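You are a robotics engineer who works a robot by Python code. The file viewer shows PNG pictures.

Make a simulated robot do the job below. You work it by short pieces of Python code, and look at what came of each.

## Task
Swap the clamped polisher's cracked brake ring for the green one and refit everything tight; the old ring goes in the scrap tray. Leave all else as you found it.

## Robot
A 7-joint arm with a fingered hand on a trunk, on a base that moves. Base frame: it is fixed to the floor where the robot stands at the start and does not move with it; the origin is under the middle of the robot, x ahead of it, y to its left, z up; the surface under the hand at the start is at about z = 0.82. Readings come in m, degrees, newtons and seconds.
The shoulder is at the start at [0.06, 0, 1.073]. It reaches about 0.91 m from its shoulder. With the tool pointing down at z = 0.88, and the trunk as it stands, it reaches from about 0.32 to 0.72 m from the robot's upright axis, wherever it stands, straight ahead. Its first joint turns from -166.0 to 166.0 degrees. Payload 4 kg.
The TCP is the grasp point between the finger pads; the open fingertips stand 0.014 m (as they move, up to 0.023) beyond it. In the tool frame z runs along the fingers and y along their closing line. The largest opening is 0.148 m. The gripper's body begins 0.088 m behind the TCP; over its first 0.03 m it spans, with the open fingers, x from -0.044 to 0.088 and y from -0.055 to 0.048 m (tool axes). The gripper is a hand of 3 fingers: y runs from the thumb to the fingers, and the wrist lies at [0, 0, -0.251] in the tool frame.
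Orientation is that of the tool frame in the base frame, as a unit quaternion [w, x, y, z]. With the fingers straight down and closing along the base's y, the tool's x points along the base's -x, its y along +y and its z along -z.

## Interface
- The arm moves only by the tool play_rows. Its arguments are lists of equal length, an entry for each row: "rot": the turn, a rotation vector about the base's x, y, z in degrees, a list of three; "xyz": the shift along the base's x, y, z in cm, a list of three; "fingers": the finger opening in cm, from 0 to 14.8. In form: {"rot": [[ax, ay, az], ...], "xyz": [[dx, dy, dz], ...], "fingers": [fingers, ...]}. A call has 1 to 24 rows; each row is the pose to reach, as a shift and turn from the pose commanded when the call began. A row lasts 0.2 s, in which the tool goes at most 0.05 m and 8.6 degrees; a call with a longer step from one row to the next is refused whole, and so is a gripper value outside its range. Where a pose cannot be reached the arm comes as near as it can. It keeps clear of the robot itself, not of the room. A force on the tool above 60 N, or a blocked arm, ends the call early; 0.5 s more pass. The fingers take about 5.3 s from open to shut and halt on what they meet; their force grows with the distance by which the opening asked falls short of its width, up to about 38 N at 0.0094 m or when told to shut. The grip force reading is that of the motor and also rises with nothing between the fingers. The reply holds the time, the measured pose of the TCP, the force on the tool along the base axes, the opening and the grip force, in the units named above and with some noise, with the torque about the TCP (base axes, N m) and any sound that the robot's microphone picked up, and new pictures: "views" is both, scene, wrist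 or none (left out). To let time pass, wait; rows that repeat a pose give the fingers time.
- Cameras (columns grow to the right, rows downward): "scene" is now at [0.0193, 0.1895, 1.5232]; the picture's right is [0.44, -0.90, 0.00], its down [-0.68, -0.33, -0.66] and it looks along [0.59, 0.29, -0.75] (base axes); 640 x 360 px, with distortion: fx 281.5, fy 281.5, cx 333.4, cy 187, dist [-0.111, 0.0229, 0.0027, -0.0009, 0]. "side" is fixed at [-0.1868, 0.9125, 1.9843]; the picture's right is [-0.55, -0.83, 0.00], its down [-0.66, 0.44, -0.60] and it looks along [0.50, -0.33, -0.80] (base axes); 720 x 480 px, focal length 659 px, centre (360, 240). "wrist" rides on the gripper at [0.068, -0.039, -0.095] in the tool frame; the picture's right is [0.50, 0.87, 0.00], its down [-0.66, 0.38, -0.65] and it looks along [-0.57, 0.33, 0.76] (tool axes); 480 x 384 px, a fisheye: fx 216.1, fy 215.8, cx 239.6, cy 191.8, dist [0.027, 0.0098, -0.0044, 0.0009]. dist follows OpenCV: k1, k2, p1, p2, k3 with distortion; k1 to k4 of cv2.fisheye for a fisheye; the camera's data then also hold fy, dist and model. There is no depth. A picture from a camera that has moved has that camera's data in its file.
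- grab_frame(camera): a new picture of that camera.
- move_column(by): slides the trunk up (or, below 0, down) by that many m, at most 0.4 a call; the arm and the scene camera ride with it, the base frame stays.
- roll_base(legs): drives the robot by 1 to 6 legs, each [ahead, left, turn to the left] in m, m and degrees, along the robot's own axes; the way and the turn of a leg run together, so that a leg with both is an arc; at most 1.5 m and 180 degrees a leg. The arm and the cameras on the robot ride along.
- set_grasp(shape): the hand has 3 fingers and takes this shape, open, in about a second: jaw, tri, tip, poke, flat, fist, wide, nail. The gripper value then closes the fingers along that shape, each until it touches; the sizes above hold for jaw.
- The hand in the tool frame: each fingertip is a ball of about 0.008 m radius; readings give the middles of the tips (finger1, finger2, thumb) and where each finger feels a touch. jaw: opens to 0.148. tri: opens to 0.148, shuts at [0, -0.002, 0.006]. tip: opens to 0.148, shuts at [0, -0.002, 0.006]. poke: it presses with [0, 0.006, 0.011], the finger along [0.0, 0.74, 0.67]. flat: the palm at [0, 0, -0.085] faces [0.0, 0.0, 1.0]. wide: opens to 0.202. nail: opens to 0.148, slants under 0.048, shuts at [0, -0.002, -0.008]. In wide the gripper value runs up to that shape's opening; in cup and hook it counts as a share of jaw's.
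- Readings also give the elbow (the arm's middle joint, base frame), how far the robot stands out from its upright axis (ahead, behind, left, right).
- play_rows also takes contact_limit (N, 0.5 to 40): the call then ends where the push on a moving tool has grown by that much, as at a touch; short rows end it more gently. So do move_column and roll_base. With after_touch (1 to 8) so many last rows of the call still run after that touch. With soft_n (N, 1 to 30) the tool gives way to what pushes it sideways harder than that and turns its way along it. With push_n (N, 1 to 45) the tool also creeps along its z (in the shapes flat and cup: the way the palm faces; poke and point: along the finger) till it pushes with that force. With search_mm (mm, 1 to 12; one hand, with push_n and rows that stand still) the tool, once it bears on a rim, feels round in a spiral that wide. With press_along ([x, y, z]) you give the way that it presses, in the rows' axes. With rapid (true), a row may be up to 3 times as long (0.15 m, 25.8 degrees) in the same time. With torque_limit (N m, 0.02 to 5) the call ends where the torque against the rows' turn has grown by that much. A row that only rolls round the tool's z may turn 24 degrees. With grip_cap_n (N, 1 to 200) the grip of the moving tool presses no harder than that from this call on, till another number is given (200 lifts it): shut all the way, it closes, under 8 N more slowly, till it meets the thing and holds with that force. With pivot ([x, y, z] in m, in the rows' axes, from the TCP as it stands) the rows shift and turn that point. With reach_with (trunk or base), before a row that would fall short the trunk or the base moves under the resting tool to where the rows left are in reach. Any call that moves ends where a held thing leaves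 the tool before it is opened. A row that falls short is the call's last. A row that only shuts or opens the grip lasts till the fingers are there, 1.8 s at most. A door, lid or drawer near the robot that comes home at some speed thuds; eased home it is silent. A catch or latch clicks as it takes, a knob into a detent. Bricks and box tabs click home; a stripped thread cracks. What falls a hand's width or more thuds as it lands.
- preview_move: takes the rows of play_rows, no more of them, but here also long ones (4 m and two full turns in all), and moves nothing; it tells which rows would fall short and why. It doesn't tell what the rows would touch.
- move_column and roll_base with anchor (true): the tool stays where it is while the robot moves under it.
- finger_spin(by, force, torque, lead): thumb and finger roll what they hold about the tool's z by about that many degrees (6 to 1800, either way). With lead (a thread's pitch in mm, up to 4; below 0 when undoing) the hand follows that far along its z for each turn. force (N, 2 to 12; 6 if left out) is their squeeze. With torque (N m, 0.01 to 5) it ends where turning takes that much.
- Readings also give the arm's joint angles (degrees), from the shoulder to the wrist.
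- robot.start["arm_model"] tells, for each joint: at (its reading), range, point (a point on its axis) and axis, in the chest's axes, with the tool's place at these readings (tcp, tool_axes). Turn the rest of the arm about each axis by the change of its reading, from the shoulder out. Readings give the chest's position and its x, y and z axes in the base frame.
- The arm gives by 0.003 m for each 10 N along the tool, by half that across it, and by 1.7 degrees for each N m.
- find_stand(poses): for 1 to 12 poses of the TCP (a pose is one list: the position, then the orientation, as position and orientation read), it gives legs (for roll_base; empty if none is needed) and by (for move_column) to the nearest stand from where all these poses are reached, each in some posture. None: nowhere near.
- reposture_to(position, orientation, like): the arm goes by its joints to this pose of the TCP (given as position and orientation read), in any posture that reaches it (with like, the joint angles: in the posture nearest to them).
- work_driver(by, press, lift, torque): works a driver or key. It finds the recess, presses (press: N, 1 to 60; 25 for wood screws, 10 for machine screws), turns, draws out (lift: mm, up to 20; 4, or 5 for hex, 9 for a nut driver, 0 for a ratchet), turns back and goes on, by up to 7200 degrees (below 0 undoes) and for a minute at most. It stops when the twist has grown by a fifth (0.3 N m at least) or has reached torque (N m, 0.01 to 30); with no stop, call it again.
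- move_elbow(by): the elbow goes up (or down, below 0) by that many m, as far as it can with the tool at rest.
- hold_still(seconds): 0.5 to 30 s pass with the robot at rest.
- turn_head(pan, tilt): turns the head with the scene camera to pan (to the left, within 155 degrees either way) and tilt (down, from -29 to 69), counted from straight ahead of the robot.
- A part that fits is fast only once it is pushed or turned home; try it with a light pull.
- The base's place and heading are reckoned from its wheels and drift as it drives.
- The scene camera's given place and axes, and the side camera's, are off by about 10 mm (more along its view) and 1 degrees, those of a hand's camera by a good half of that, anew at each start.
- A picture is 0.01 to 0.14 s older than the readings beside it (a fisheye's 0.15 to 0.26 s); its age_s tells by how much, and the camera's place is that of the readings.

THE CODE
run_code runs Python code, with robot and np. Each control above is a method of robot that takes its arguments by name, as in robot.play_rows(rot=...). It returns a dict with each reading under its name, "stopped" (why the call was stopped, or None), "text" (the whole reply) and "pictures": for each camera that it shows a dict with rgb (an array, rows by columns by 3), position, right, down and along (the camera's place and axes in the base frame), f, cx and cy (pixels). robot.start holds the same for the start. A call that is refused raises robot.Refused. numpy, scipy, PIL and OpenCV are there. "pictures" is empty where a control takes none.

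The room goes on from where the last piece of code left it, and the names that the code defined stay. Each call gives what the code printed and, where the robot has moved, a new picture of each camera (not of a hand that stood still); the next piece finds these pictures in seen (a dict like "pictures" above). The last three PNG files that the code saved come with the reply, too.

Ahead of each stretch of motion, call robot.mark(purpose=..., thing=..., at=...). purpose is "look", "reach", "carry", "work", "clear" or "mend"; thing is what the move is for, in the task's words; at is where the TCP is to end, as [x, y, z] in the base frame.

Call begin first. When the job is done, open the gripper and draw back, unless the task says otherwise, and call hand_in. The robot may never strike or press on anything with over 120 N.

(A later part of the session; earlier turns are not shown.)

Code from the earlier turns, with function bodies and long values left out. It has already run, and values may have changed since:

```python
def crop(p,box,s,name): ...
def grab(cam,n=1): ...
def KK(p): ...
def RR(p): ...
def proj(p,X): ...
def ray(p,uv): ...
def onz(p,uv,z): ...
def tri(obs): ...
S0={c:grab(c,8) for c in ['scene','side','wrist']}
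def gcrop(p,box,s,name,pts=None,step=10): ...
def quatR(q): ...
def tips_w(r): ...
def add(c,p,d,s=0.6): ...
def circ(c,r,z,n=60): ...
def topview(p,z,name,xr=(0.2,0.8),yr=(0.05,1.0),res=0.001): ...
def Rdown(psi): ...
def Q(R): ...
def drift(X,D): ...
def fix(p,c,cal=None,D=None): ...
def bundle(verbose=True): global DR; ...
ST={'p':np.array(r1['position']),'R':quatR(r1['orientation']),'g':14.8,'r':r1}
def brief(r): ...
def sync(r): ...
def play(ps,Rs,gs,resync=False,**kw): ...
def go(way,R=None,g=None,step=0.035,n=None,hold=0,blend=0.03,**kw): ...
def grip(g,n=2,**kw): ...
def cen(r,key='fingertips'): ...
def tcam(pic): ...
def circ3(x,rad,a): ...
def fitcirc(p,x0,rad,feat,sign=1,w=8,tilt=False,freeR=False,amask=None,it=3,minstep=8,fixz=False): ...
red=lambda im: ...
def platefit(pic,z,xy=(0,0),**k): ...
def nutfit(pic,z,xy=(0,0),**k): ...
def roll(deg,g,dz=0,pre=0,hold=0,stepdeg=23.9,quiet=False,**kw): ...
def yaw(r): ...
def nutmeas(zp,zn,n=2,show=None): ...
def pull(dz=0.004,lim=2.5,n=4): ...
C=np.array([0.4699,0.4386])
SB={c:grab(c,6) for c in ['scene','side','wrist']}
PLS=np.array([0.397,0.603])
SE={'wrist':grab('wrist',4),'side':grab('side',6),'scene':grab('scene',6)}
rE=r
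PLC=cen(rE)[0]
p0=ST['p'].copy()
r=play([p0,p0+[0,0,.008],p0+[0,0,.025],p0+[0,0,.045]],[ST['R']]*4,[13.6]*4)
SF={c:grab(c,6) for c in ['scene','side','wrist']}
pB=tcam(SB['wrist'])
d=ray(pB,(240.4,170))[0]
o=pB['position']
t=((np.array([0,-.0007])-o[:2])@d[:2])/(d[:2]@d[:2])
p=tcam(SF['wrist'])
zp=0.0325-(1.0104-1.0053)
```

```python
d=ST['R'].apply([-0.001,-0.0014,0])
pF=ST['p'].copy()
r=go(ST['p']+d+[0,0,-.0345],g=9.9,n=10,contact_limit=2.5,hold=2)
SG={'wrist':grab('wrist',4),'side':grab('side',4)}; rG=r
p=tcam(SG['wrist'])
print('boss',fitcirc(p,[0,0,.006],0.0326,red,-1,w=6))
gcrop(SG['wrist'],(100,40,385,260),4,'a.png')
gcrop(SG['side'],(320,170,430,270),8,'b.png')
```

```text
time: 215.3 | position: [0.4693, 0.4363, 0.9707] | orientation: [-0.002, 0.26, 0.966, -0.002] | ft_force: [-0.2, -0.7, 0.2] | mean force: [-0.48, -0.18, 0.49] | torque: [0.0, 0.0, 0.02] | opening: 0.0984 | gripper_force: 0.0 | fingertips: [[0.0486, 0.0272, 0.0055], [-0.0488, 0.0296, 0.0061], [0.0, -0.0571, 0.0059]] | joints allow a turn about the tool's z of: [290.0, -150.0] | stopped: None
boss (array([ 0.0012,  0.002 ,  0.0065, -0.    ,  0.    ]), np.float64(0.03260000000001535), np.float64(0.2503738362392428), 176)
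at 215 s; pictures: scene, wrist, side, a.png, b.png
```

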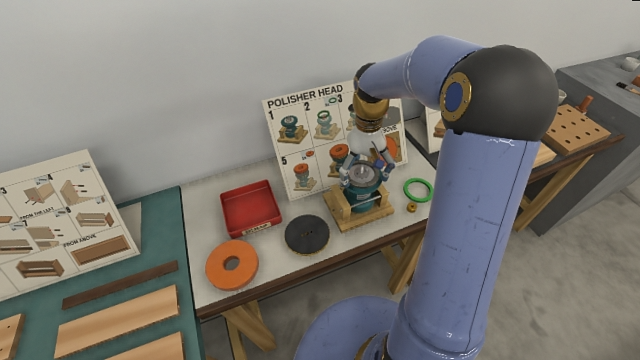

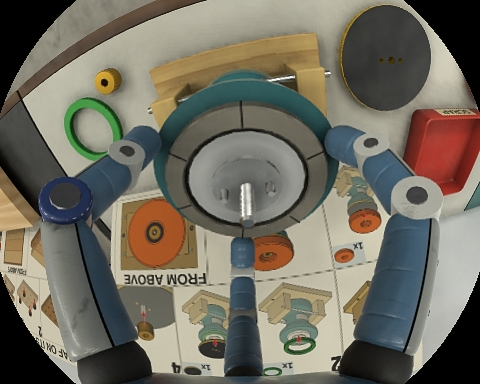

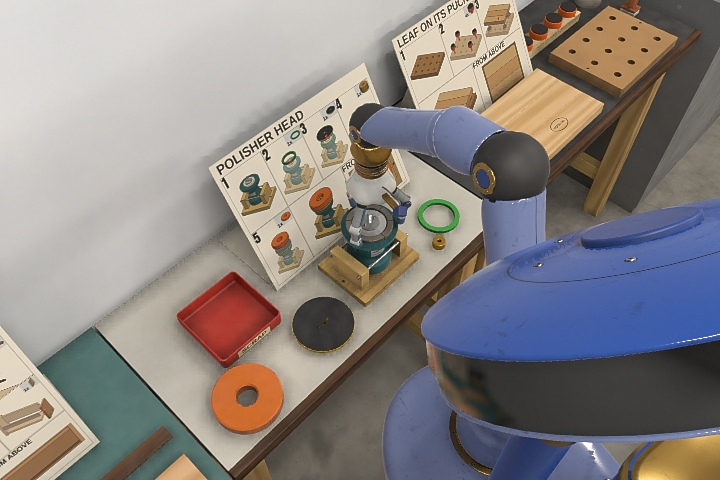

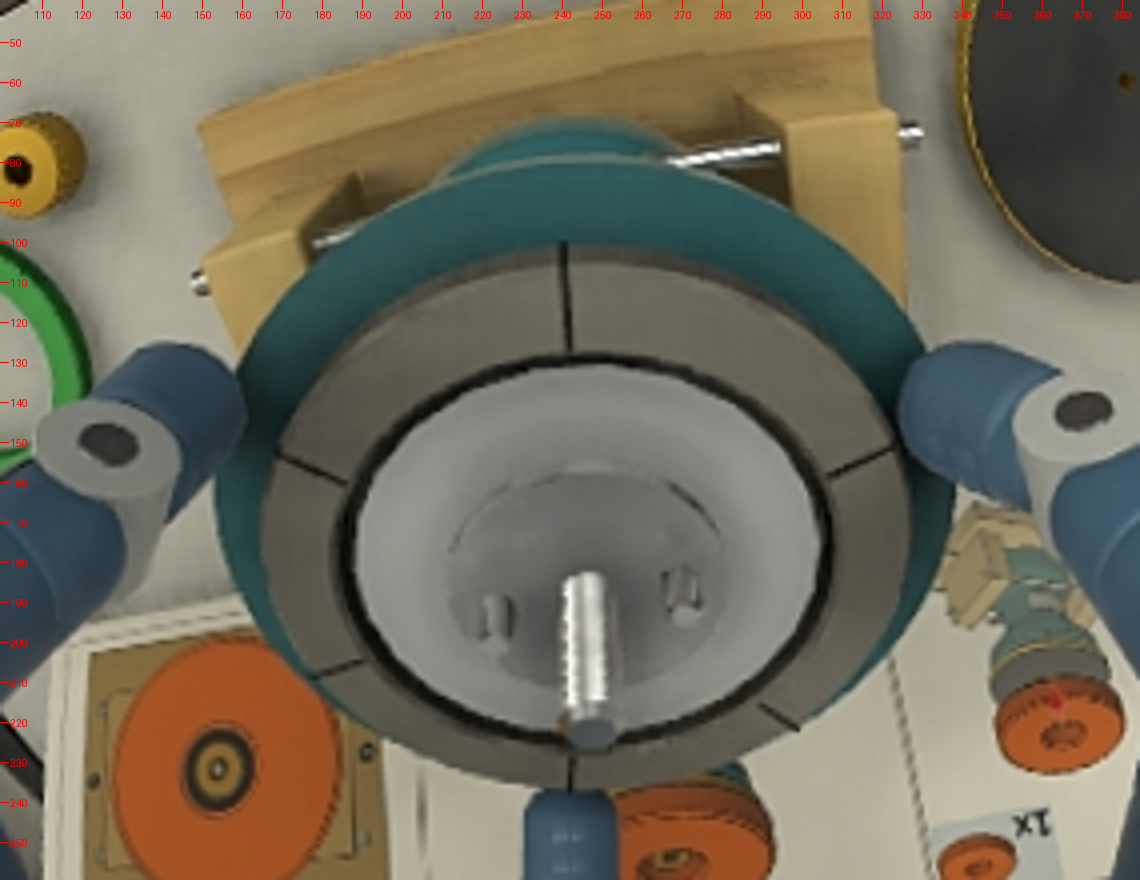

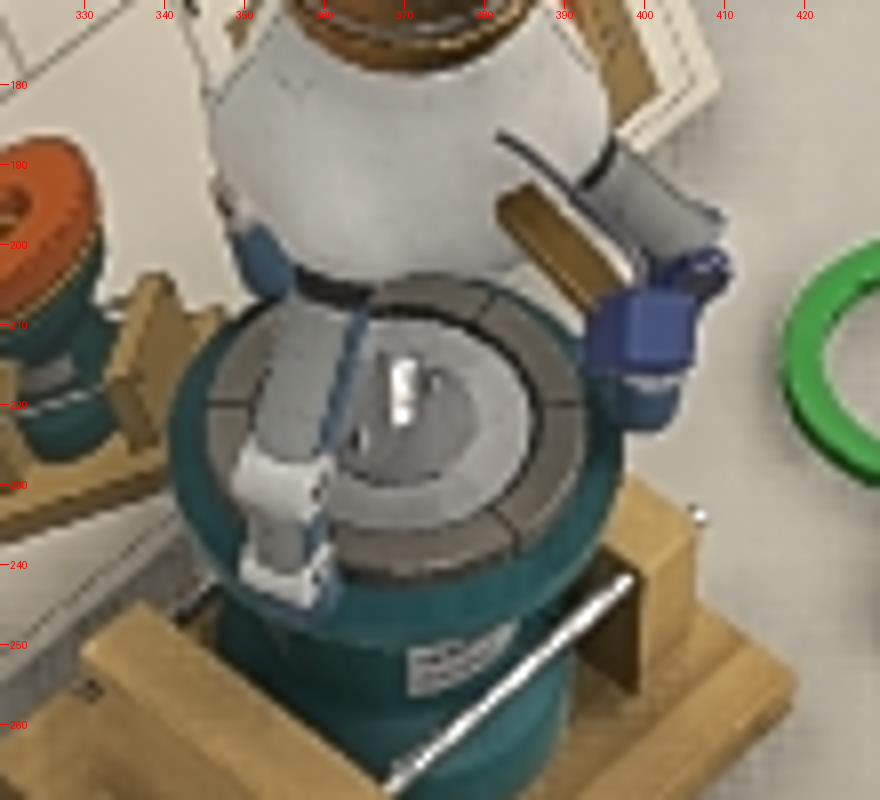

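```python
r=go(ST['p']+[0,.0013,-.002],n=3,contact_limit=2.5)
r=grip(8.0,3,grip_cap_n=12); print(cen(r)); rH=r; pH=ST['p'].copy()
SH={'wrist':grab('wrist',4)}
p=tcam(SH['wrist'])
print('boss',fitcirc(p,[0,0,.005],0.0326,red,-1,w=6))
gcrop(SH['wrist'],(100,40,385,260),4,'a.png')
```

```text
time: 216.3 | position: [0.4707, 0.4396, 0.9675] | orientation: [-0.001, 0.259, 0.966, -0.002] | ft_force: [-0.9, 0.0, 2.1] | torque: [0.0, 0.09, 0.01] | opening: 0.0985 | gripper_force: 0.2 | fingertips: [[0.0505, 0.0283, 0.0064], [-0.0488, 0.0296, 0.0061], [0.0, -0.0571, 0.0059]] | touch: [[0.0497, 0.028, 0.0138], [-0.0492, 0.028, 0.0133], -] | joints allow a turn about the tool's z of: [290.0, -150.0] | stopped: None
time: 217.8 | position: [0.471, 0.44, 0.9675] | orientation: [0.0, 0.259, 0.966, -0.001] | ft_force: [0.9, 1.7, 1.8] | mean force: [0.25, 0.57, 2.03] | torque: [0.06, -0.07, 0.03] | opening: 0.0914 | gripper_force: 11.8 | fingertips: [[0.0482, 0.0273, 0.0061], [-0.0467, 0.0272, 0.0061], [0.0003, -0.0527, 0.006]] | touch: [[0.0503, 0.0281, 0.0152], [-0.0504, 0.024, 0.0145], [-0.0039, -0.0554, 0.0134]] | joints allow a turn about the tool's z of: [290.0, -150.0] | stopped: None
(array([0.471 , 0.4415, 0.9614]), array([0.0008, 0.0014, 0.0061]), np.float64(0.0540563938174928))
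boss (array([ 0.0015, -0.0007,  0.0046, -0.    ,  0.    ]), np.float64(0.03259999999999884), np.float64(0.24826903080408635), 178)
at 218 s; pictures: scene, wrist, side, a.png
```

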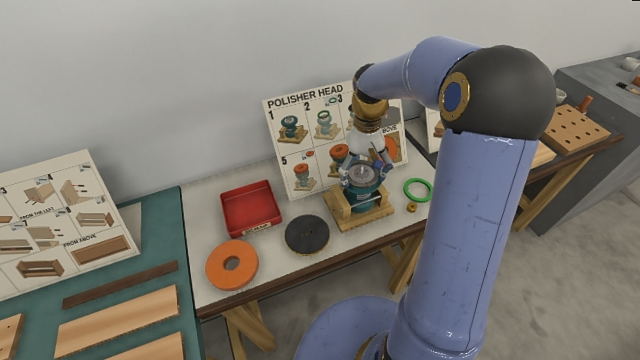

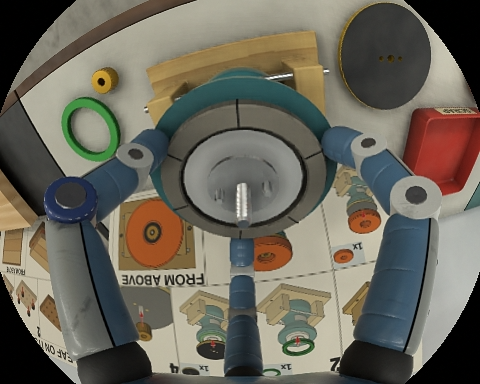

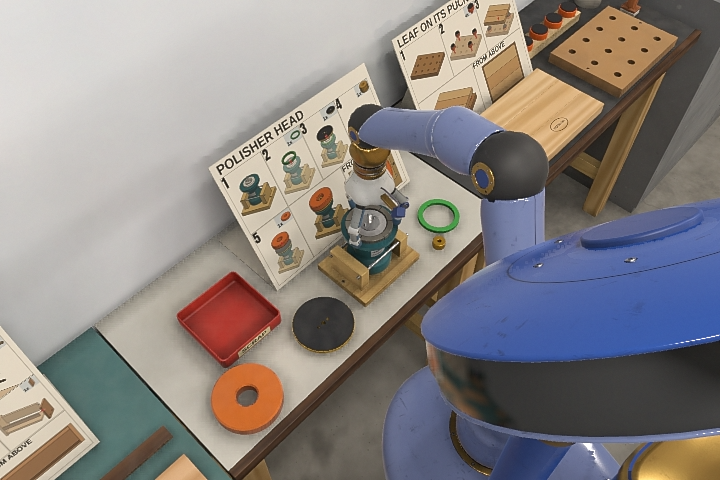

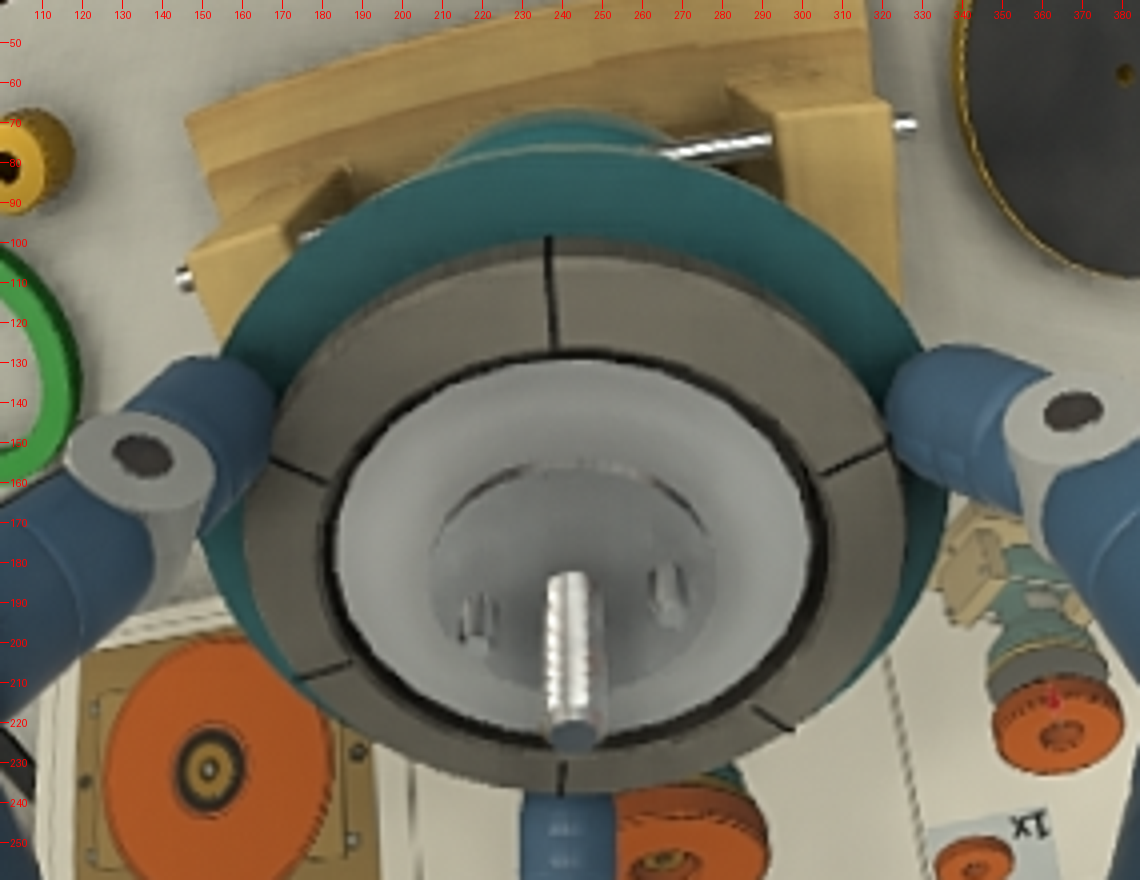

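```python
pp=ST['p']+[0,0,.0013]
r=play([pp]*5,[ST['R']]*5,[7.5]*5); print(cen(r)); rH=r; pH=ST['p'].copy()
SH={'wrist':grab('wrist',4)}
p=tcam(SH['wrist'])
print('boss',fitcirc(p,[0,0,.005],0.0326,red,-1,w=6))
gcrop(SH['wrist'],(100,40,385,260),4,'a.png')
```

```text
time: 218.9 | position: [0.4711, 0.4401, 0.9676] | orientation: [0.0, 0.26, 0.966, -0.001] | ft_force: [0.4, 1.3, -2.5] | mean force: [0.09, 0.57, -2.05] | torque: [0.06, -0.1, -0.03] | opening: 0.0916 | gripper_force: 11.9 | fingertips: [[0.0482, 0.0273, 0.0061], [-0.0467, 0.0272, 0.0061], [0.0, -0.0526, 0.006]] | touch: [[0.0503, 0.0281, 0.015], [-0.0495, 0.024, 0.0156], [-0.0042, -0.0556, 0.0137]] | joints allow a turn about the tool's z of: [290.0, -150.0] | stopped: None
(array([0.4711, 0.4417, 0.9615]), array([0.0008, 0.0014, 0.0061]), np.float64(0.054025153670036866))
boss (array([ 0.0015, -0.0008,  0.0047, -0.    ,  0.    ]), np.float64(0.03259999999999765), np.float64(0.2476267740826008), 177)
at 219 s; pictures: scene, wrist, side, a.png
```

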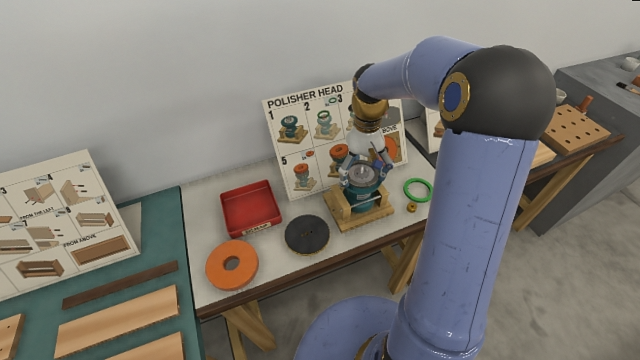

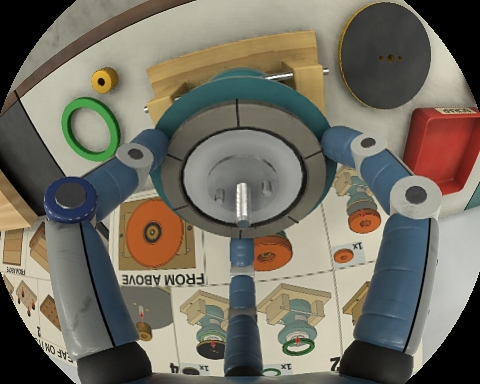

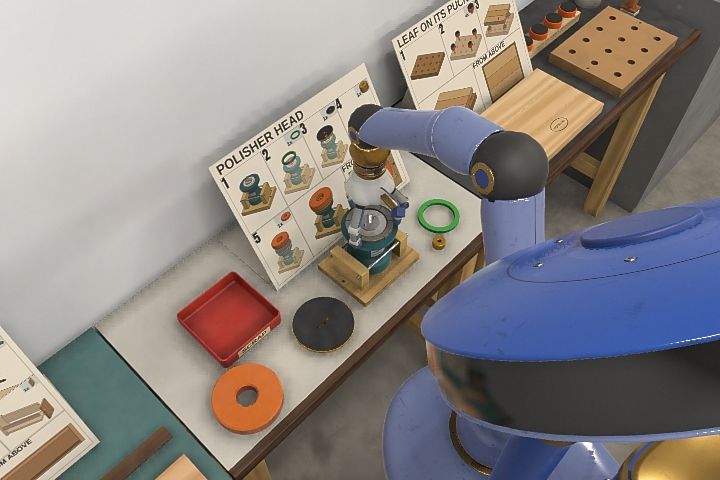

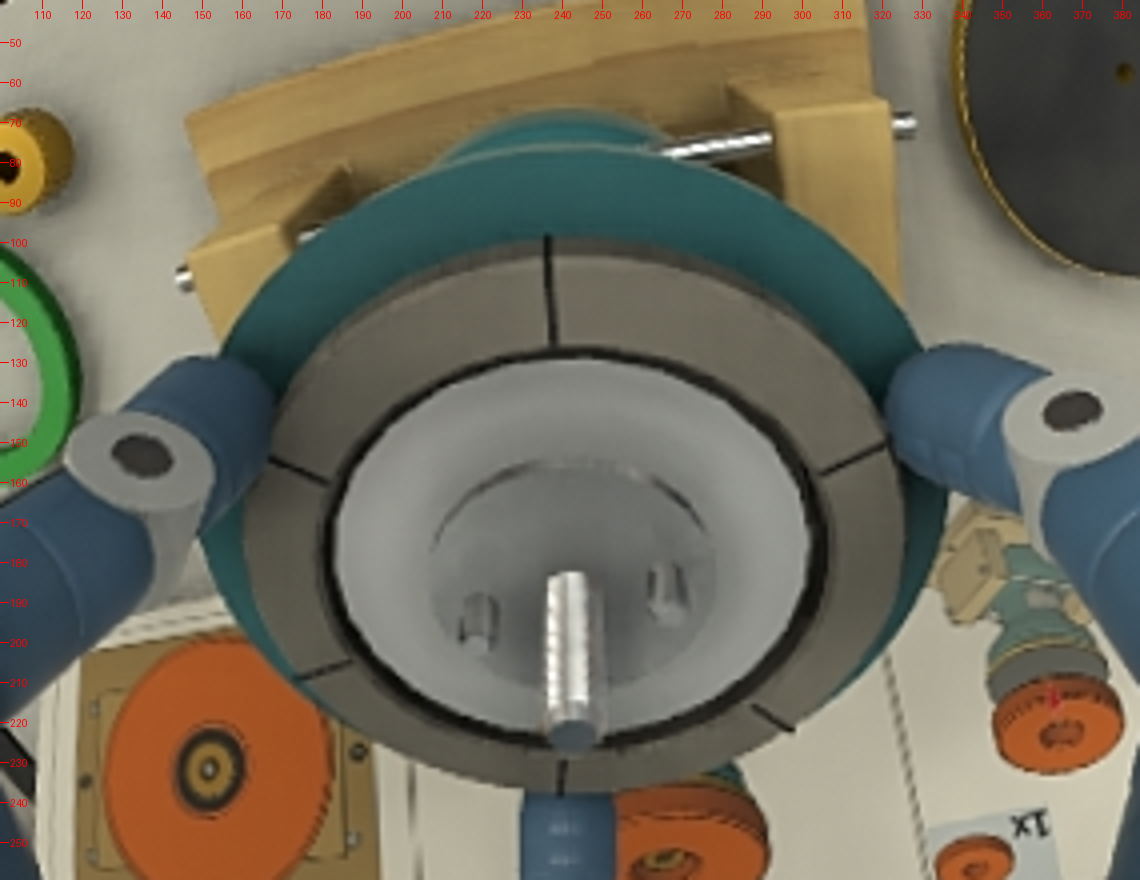

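```python
robot.mark(purpose="mend",thing="cracked brake ring",at=[C[0],C[1],0.97])
pp=ST['p']+[-.0005,0,.0014]
r=play([pp]*2,[ST['R']]*2,[9.6]*2)
p=tcam(grab('wrist',3)); print('boss',fitcirc(p,[0,0,.007],0.0326,red,-1,w=6))
if 'touch' not in r:
    r=grip(7.5,3); print(cen(r)); rH=r; pH=ST['p'].copy()
SH={'wrist':grab('wrist',4)}
p=tcam(SH['wrist'])
print('boss',fitcirc(p,[0,0,.007],0.0326,red,-1,w=6))
gcrop(SH['wrist'],(100,40,385,260),4,'a.png')
```

```text
time: 219.8 | position: [0.4696, 0.438, 0.9704] | orientation: [0.0, 0.26, 0.966, -0.002] | ft_force: [-0.4, 0.7, 0.7] | torque: [0.01, 0.01, -0.03] | opening: 0.0956 | gripper_force: 0.2 | fingertips: [[0.0483, 0.0282, 0.0066], [-0.0479, 0.0278, 0.0062], [-0.0001, -0.0571, 0.006]] | joints allow a turn about the tool's z of: [290.0, -150.0] | stopped: None
boss (array([ 0.0018, -0.001 ,  0.0062, -0.    ,  0.    ]), np.float64(0.03260000000000344), np.float64(0.24643642734136423), 177)
time: 221.1 | position: [0.4693, 0.4381, 0.9704] | orientation: [-0.002, 0.26, 0.966, -0.002] | ft_force: [-0.6, -0.3, 0.6] | mean force: [-0.09, 0.02, 0.31] | torque: [-0.03, 0.02, -0.02] | opening: 0.0846 | gripper_force: 12.4 | fingertips: [[0.044, 0.0258, 0.006], [-0.0425, 0.0251, 0.0059], [-0.0004, -0.0494, 0.0055]] | touch: [[0.04, 0.0237, 0.0069], [-0.0388, 0.0225, 0.0075], [-0.0002, -0.0446, 0.0066]] | joints allow a turn about the tool's z of: [290.0, -150.0] | stopped: None
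(array([0.4687, 0.439 , 0.9646]), array([0.001 , 0.0005, 0.0058]), np.float64(0.04992759484884529))
boss (array([ 0.0015, -0.0007,  0.0067, -0.    ,  0.    ]), np.float64(0.03260000000000579), np.float64(0.2536008017854573), 178)
at 221 s; pictures: scene, wrist, side, a.png
```

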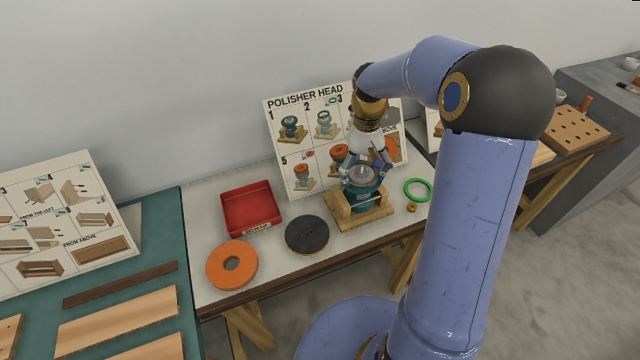

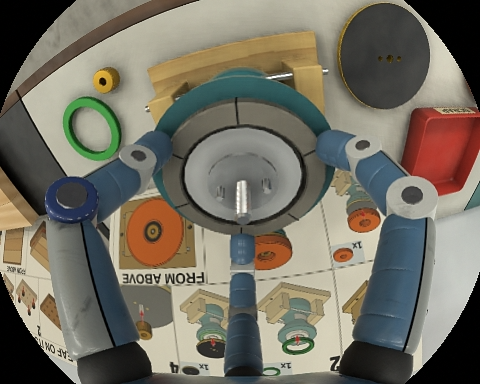

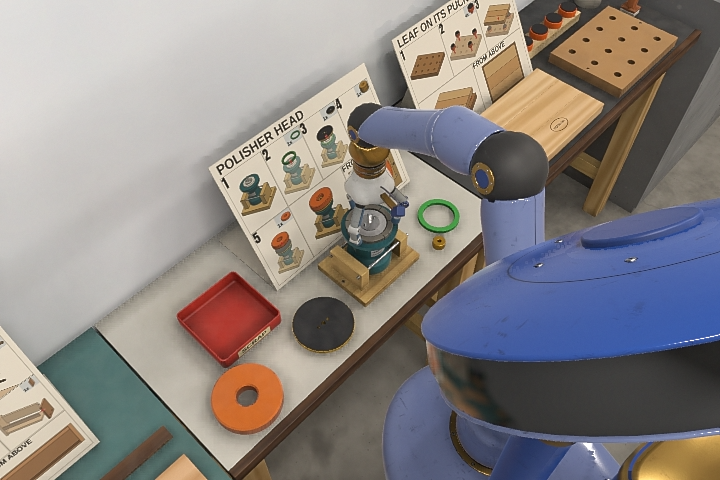

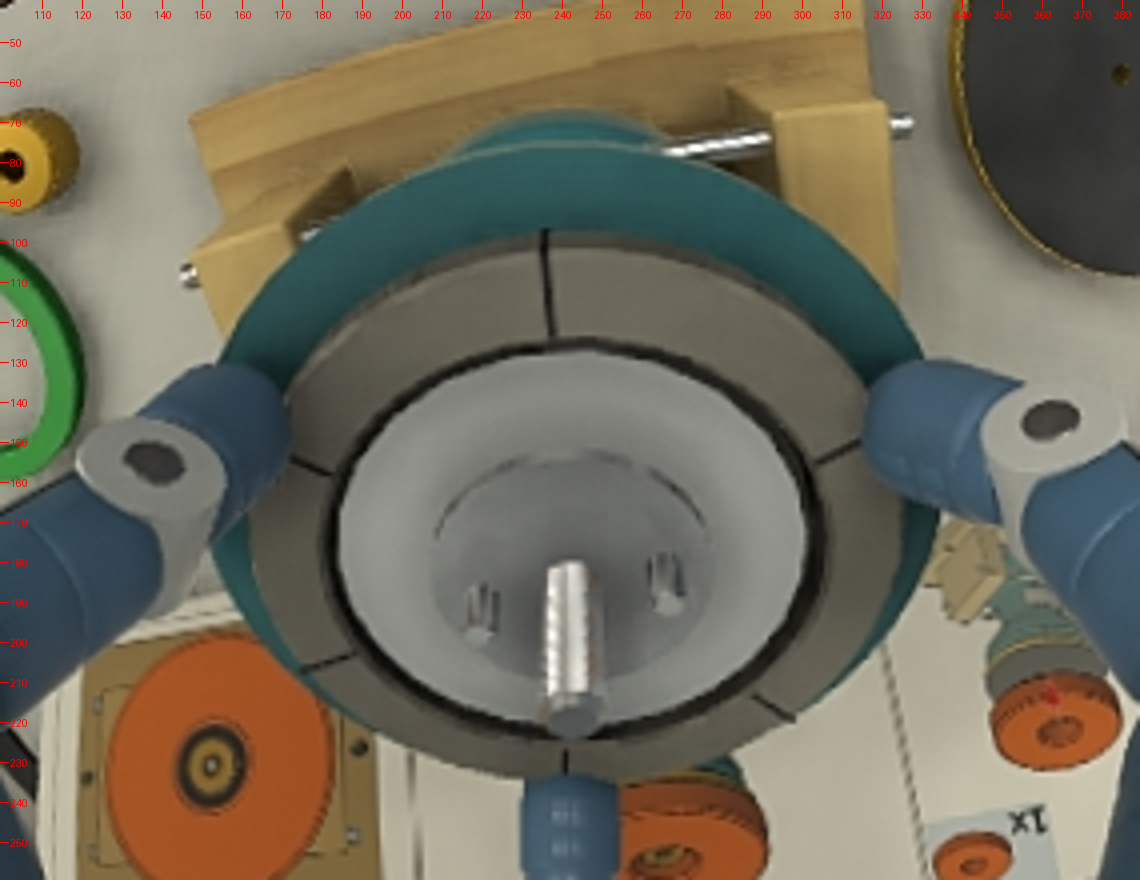

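```python
TR=np.array([0.511,0.748])
robot.mark(purpose="carry",thing="cracked brake ring",at=[TR[0],TR[1],0.84])
r=go(ST['p']+[0,0,.022],n=8,contact_limit=12)
SI={'wrist':grab('wrist',4)}
gcrop(SI['wrist'],(100,40,385,260),4,'a.png')
Fs=fix(S0['side'],'side')
Tc=onz(Fs,[(232.7,271.3),(280,313),(223.5,360),(176.5,316.5)],0.852); print(Tc,Tc.mean(0))
```

```text
time: 223.0 | position: [0.4705, 0.4378, 0.9933] | orientation: [0.0, 0.26, 0.966, -0.001] | ft_force: [-1.0, 0.8, -0.3] | torque: [0.03, 0.0, -0.02] | opening: 0.0843 | gripper_force: 12.2 | fingertips: [[0.044, 0.0258, 0.006], [-0.0425, 0.0251, 0.0059], [-0.0004, -0.0494, 0.0055]] | touch: [[0.0397, 0.0227, 0.007], [-0.0387, 0.0223, 0.0071], [0.0002, -0.0452, 0.0085]] | joints allow a turn about the tool's z of: [290.0, -150.0] | stopped: None
[[0.596  0.6953 0.852 ]
 [0.4539 0.6643 0.852 ]
 [0.4253 0.8041 0.852 ]
 [0.5627 0.8376 0.852 ]] [0.5095 0.7503 0.852 ]
at 223 s; pictures: scene, wrist, side, a.png
```

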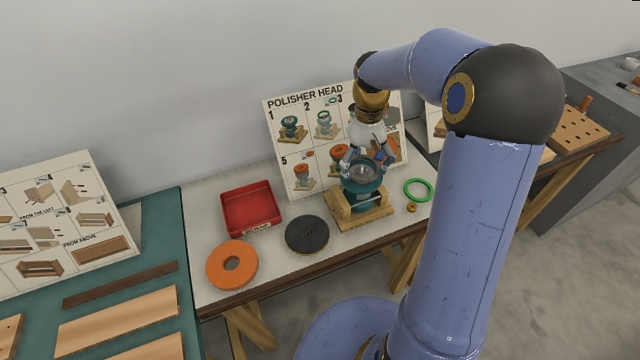

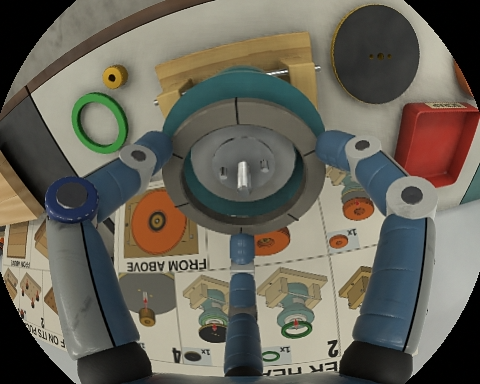

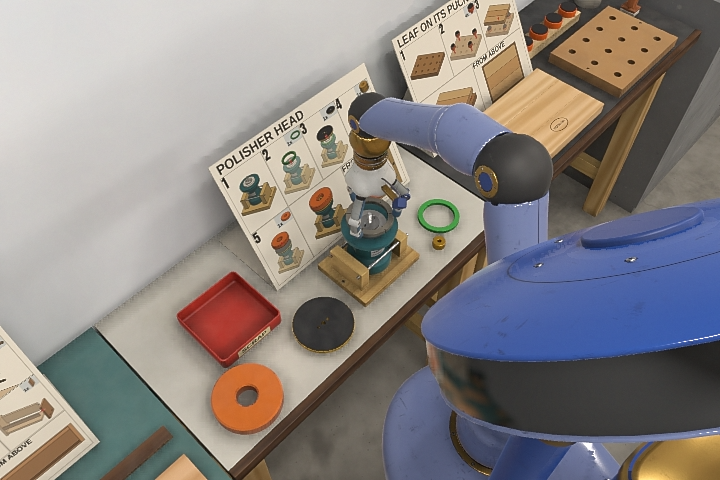

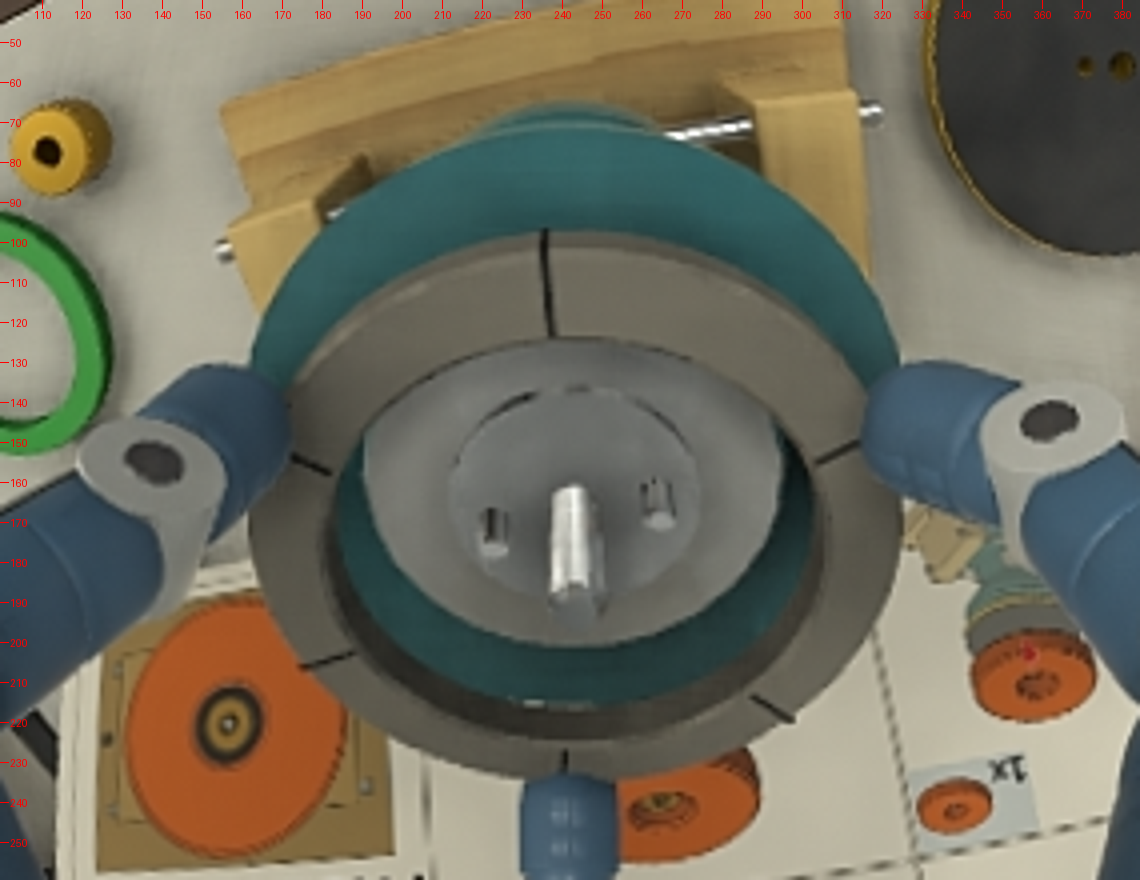

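```python
p=tcam(SI['wrist'])
for uv in [(138,155.3),(71,194)]:
    d=ray(p,uv)[0]; o=p['position']; t=(0.0105-o[0])/d[0]; print(o+t*d)
TRc=Tc.mean(0)[:2]; TRp=TRc+0.012*np.array([np.cos(np.radians(147)),np.sin(np.radians(147))])
r=go([[0.469,0.44,1.04],[0.475,0.62,1.035],[TRp[0],TRp[1],0.97],[TRp[0],TRp[1],0.885]],Rdown(-3),blend=0.05,step=.032,hold=2)
SJ={'wrist':grab('wrist',4)}; rJ=r
p=fix(SJ['wrist'],'wrist')
topview(p,0.855,'a.png',xr=(0.39,0.63),yr=(0.63,0.88),res=0.00025);
```

```text
[ 0.0105 -0.0534 -0.0192]
[ 0.0105 -0.0651 -0.0486]
time: 227.3 | position: [0.5001, 0.7561, 0.8866] | orientation: [0.0, 0.025, 1.0, 0.0] | ft_force: [0.1, -0.2, -0.5] | mean force: [0.15, 0.12, -0.08] | torque: [-0.02, 0.01, 0.0] | opening: 0.0842 | gripper_force: 12.1 | fingertips: [[0.0442, 0.0246, 0.0067], [-0.0425, 0.0251, 0.0059], [-0.0004, -0.0494, 0.0055]] | touch: [[0.0394, 0.0227, 0.0065], [-0.0383, 0.0228, 0.0071], [-0.0004, -0.0452, 0.0077]] | joints allow a turn about the tool's z of: [260.0, -150.0] | stopped: None
at 227 s; pictures: scene, wrist, side, a.png
```

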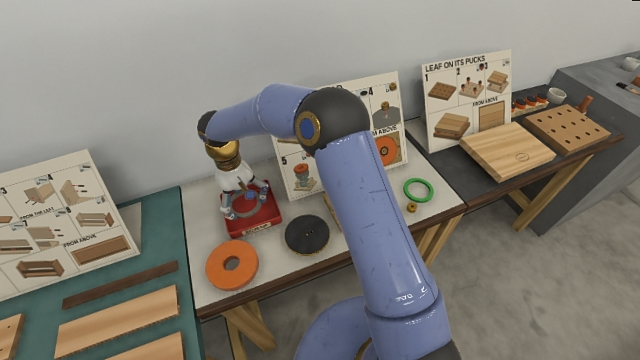

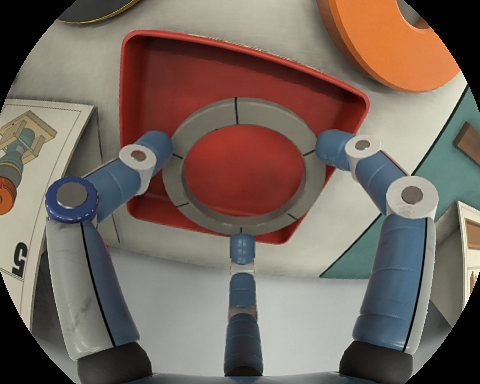

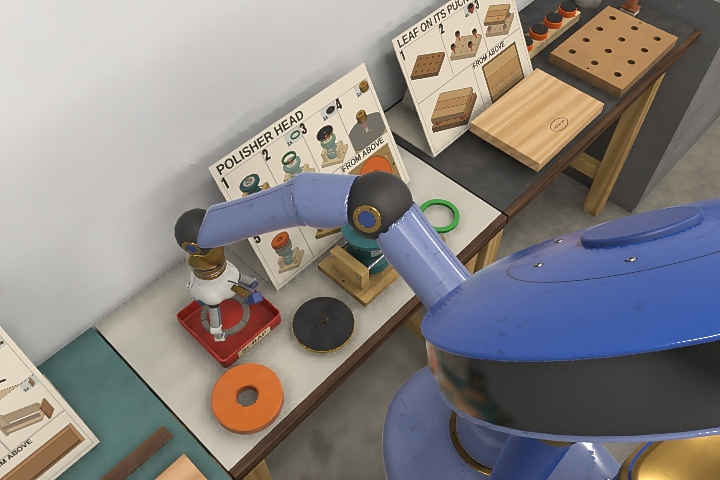

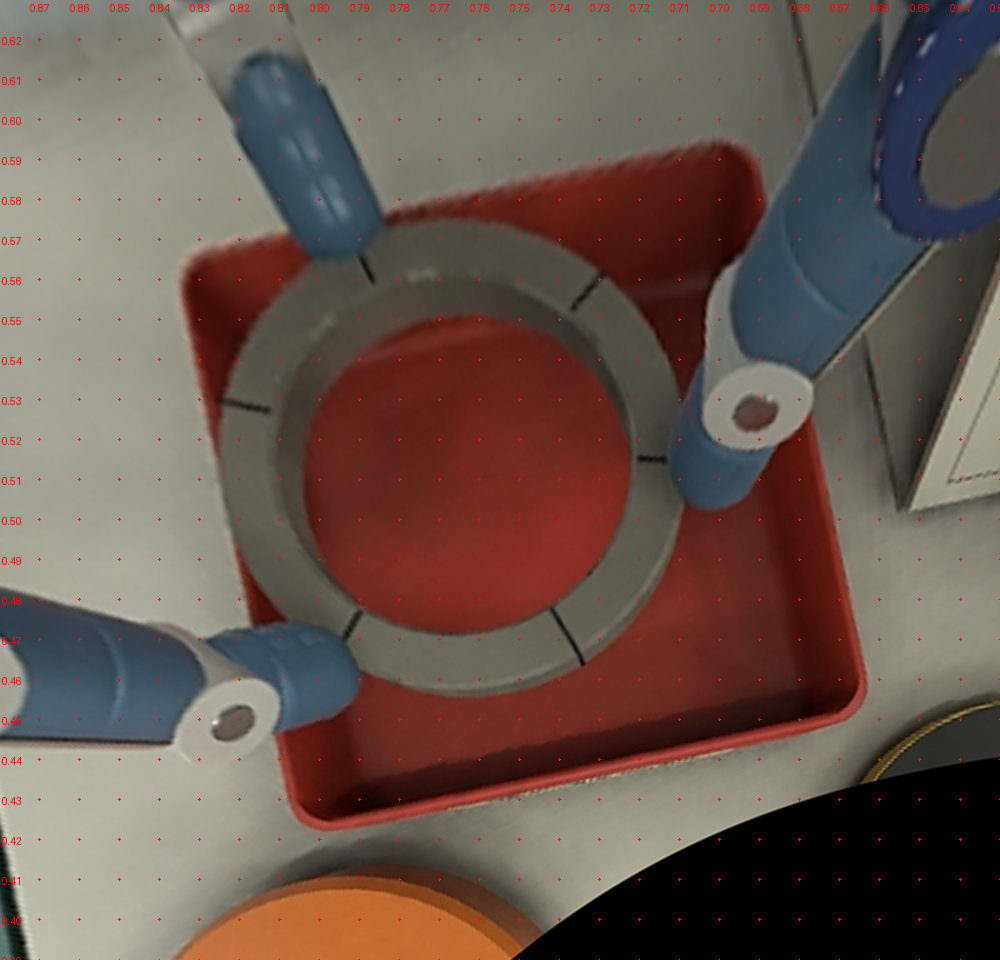

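```python
r=go([TRp[0],TRp[1],0.85],n=3)
r=go([TRp[0],TRp[1],0.833],n=9,contact_limit=2.5)
robot.mark(purpose="clear",thing="cracked brake ring",at=[TRp[0],TRp[1],0.89])
ST['R']=Rdown(-3); p0=ST['p'].copy()
r=play([p0,p0+[0,0,.008],p0+[0,0,.025],p0+[0,0,.05]],[ST['R']]*4,[9.9]*4)
GR=np.array([0.4878,0.2365])
robot.mark(purpose="reach",thing="green brake ring",at=[GR[0],GR[1],0.836])
r=go([[0.485,0.74,1.04],[0.46,0.45,1.06],[GR[0]-.005,GR[1]+.005,1.03],[GR[0],GR[1],0.868]],Rdown(-45),g=10.8,blend=0.06,n=22,hold=2)
SK={'wrist':grab('wrist',4),'side':grab('side',4)}; rK=r
green=lambda im:im[...,1]-im[...,0]
print(fitcirc(tcam(SK['wrist']),[0,0,.039],0.0464,green,-1,w=10,minstep=5))
gcrop(SK['wrist'],(100,40,385,260),4,'a.png')
```

```text
time: 228.3 | position: [0.5004, 0.7567, 0.8509] | orientation: [-0.001, 0.025, 1.0, 0.001] | ft_force: [-0.4, 0.0, 0.1] | torque: [0.0, 0.0, -0.01] | opening: 0.0843 | gripper_force: 12.0 | fingertips: [[0.0448, 0.025, 0.0065], [-0.0425, 0.0251, 0.0059], [-0.0004, -0.0494, 0.0055]] | touch: [[0.0413, 0.0214, 0.0077], [-0.0385, 0.0223, 0.0062], [-0.0001, -0.0461, 0.0084]] | joints allow a turn about the tool's z of: [260.0, -150.0] | stopped: None
time: 230.2 | position: [0.4997, 0.7572, 0.8387] | orientation: [-0.001, 0.025, 1.0, 0.0] | ft_force: [0.9, 0.8, 0.3] | torque: [-0.07, 0.01, 0.02] | opening: 0.0851 | gripper_force: 12.1 | fingertips: [[0.0448, 0.025, 0.0065], [-0.0432, 0.0242, 0.0059], [0.0005, -0.0507, 0.0065]] | touch: [[0.0408, 0.0229, 0.0069], [-0.0393, 0.0223, 0.0072], [0.0003, -0.0463, 0.0083]] | joints allow a turn about the tool's z of: [260.0, -150.0] | stopped in row 7: the force on the tool changed by as much as was asked; the commanded pose now lies on the row's line, as far along as the tool got | stopped: stopped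 in row 7: the force on the tool changed by as much as was asked; the commanded pose now lies on the row's line, as far along as the tool got
time: 232.3 | position: [0.5001, 0.7566, 0.8907] | orientation: [0.0, 0.025, 1.0, 0.001] | ft_force: [0.5, -0.5, -0.4] | torque: [0.01, 0.03, 0.03] | opening: 0.0987 | gripper_force: 0.0 | fingertips: [[0.0496, 0.0289, 0.0059], [-0.0496, 0.0287, 0.0053], [-0.0001, -0.0578, 0.0057]] | joints allow a turn about the tool's z of: [260.0, -150.0] | stopped: None
time: 237.2 | position: [0.4887, 0.2357, 0.8695] | orientation: [0.001, 0.382, 0.924, 0.0] | ft_force: [0.5, 0.5, 0.6] | mean force: [-0.08, -0.07, -1.0] | torque: [0.02, 0.0, 0.02] | opening: 0.1042 | gripper_force: 0.0 | fingertips: [[0.0531, 0.0309, 0.0062], [-0.054, 0.0309, 0.0055], [0.0004, -0.0621, 0.0059]] | joints allow a turn about the tool's z of: [280.0, -130.0] | stopped: None
(array([ 0.0021, -0.0013,  0.0402, -0.    , -0.    ]), np.float64(0.046400000000006), np.float64(0.2653719707145291), 180)
at 237 s; pictures: scene, wrist, side, a.png
```

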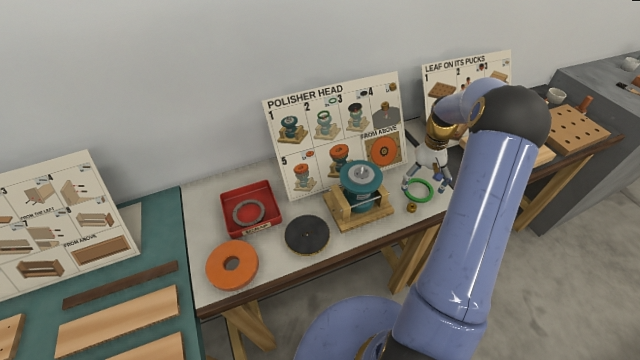

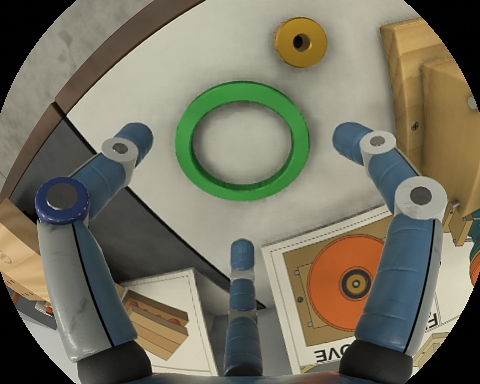

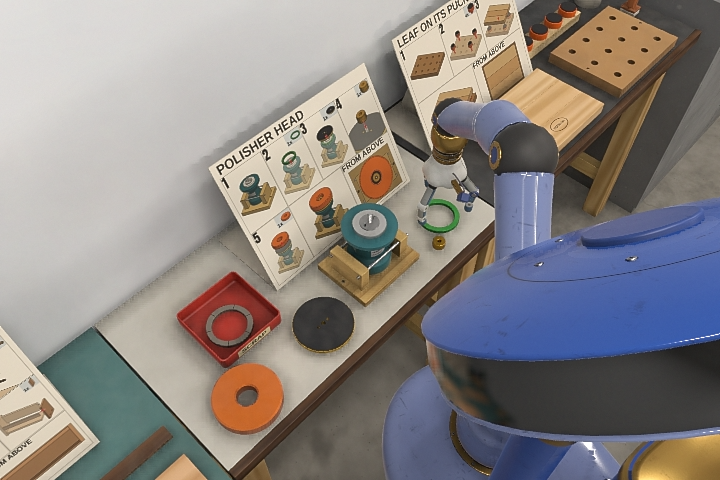

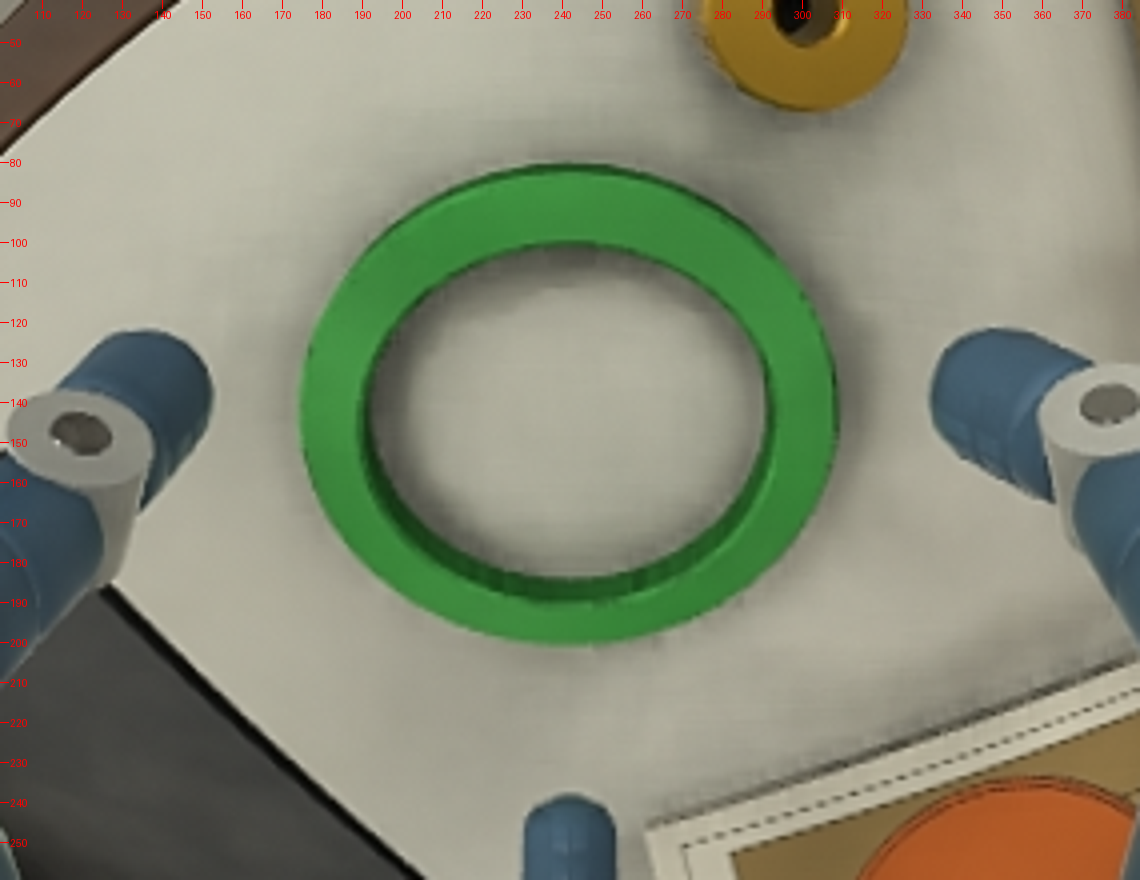

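```python
d=ST['R'].apply([0.0014,-0.0009,0])
r=go(ST['p']+d+[0,0,-.0338],g=10.1,n=9,contact_limit=2.5,hold=1)
print(fitcirc(tcam(grab('wrist',2)),[0,0,.007],0.0464,green,-1,w=10,minstep=5))
if not r['stopped']:
    r=grip(7.5,3,grip_cap_n=12); print(cen(r)); rL=r
SL={'wrist':grab('wrist',4)}
print(fitcirc(tcam(SL['wrist']),[0,0,.007],0.0464,green,-1,w=10,minstep=5))
gcrop(SL['wrist'],(100,40,385,260),4,'a.png')
```

```text
time: 239.6 | position: [0.4856, 0.2367, 0.8356] | orientation: [0.001, 0.382, 0.924, 0.0] | ft_force: [0.6, 0.5, -0.8] | torque: [0.02, -0.01, -0.01] | opening: 0.0997 | gripper_force: 0.0 | fingertips: [[0.0505, 0.0291, 0.0059], [-0.0496, 0.0284, 0.0062], [0.0, -0.0591, 0.0052]] | joints allow a turn about the tool's z of: [280.0, -140.0] | stopped: None
(array([ 0.0001,  0.0005,  0.0067, -0.    , -0.    ]), np.float64(0.04640000000000838), np.float64(0.3176158110492572), 180)
time: 240.8 | position: [0.4856, 0.2368, 0.836] | orientation: [0.002, 0.383, 0.924, -0.001] | ft_force: [-0.9, -0.7, 1.0] | mean force: [0.07, 0.06, 0.24] | torque: [-0.05, 0.03, 0.0] | opening: 0.0883 | gripper_force: 12.0 | fingertips: [[0.0449, 0.0257, 0.0059], [-0.0439, 0.0269, 0.0064], [0.0001, -0.0518, 0.0057]] | touch: [[0.0416, 0.024, 0.0067], [-0.0409, 0.0238, 0.0082], [-0.0004, -0.0472, 0.0071]] | joints allow a turn about the tool's z of: [280.0, -140.0] | stopped: None
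(array([0.4854, 0.2368, 0.83  ]), array([ 0.0001, -0.0001,  0.006 ]), np.float64(0.05167386983595192))
(array([ 0.0008,  0.0001,  0.0063, -0.    , -0.    ]), np.float64(0.04640000000000985), np.float64(0.4158630158059798), 157)
at 241 s; pictures: scene, wrist, side, a.png
```

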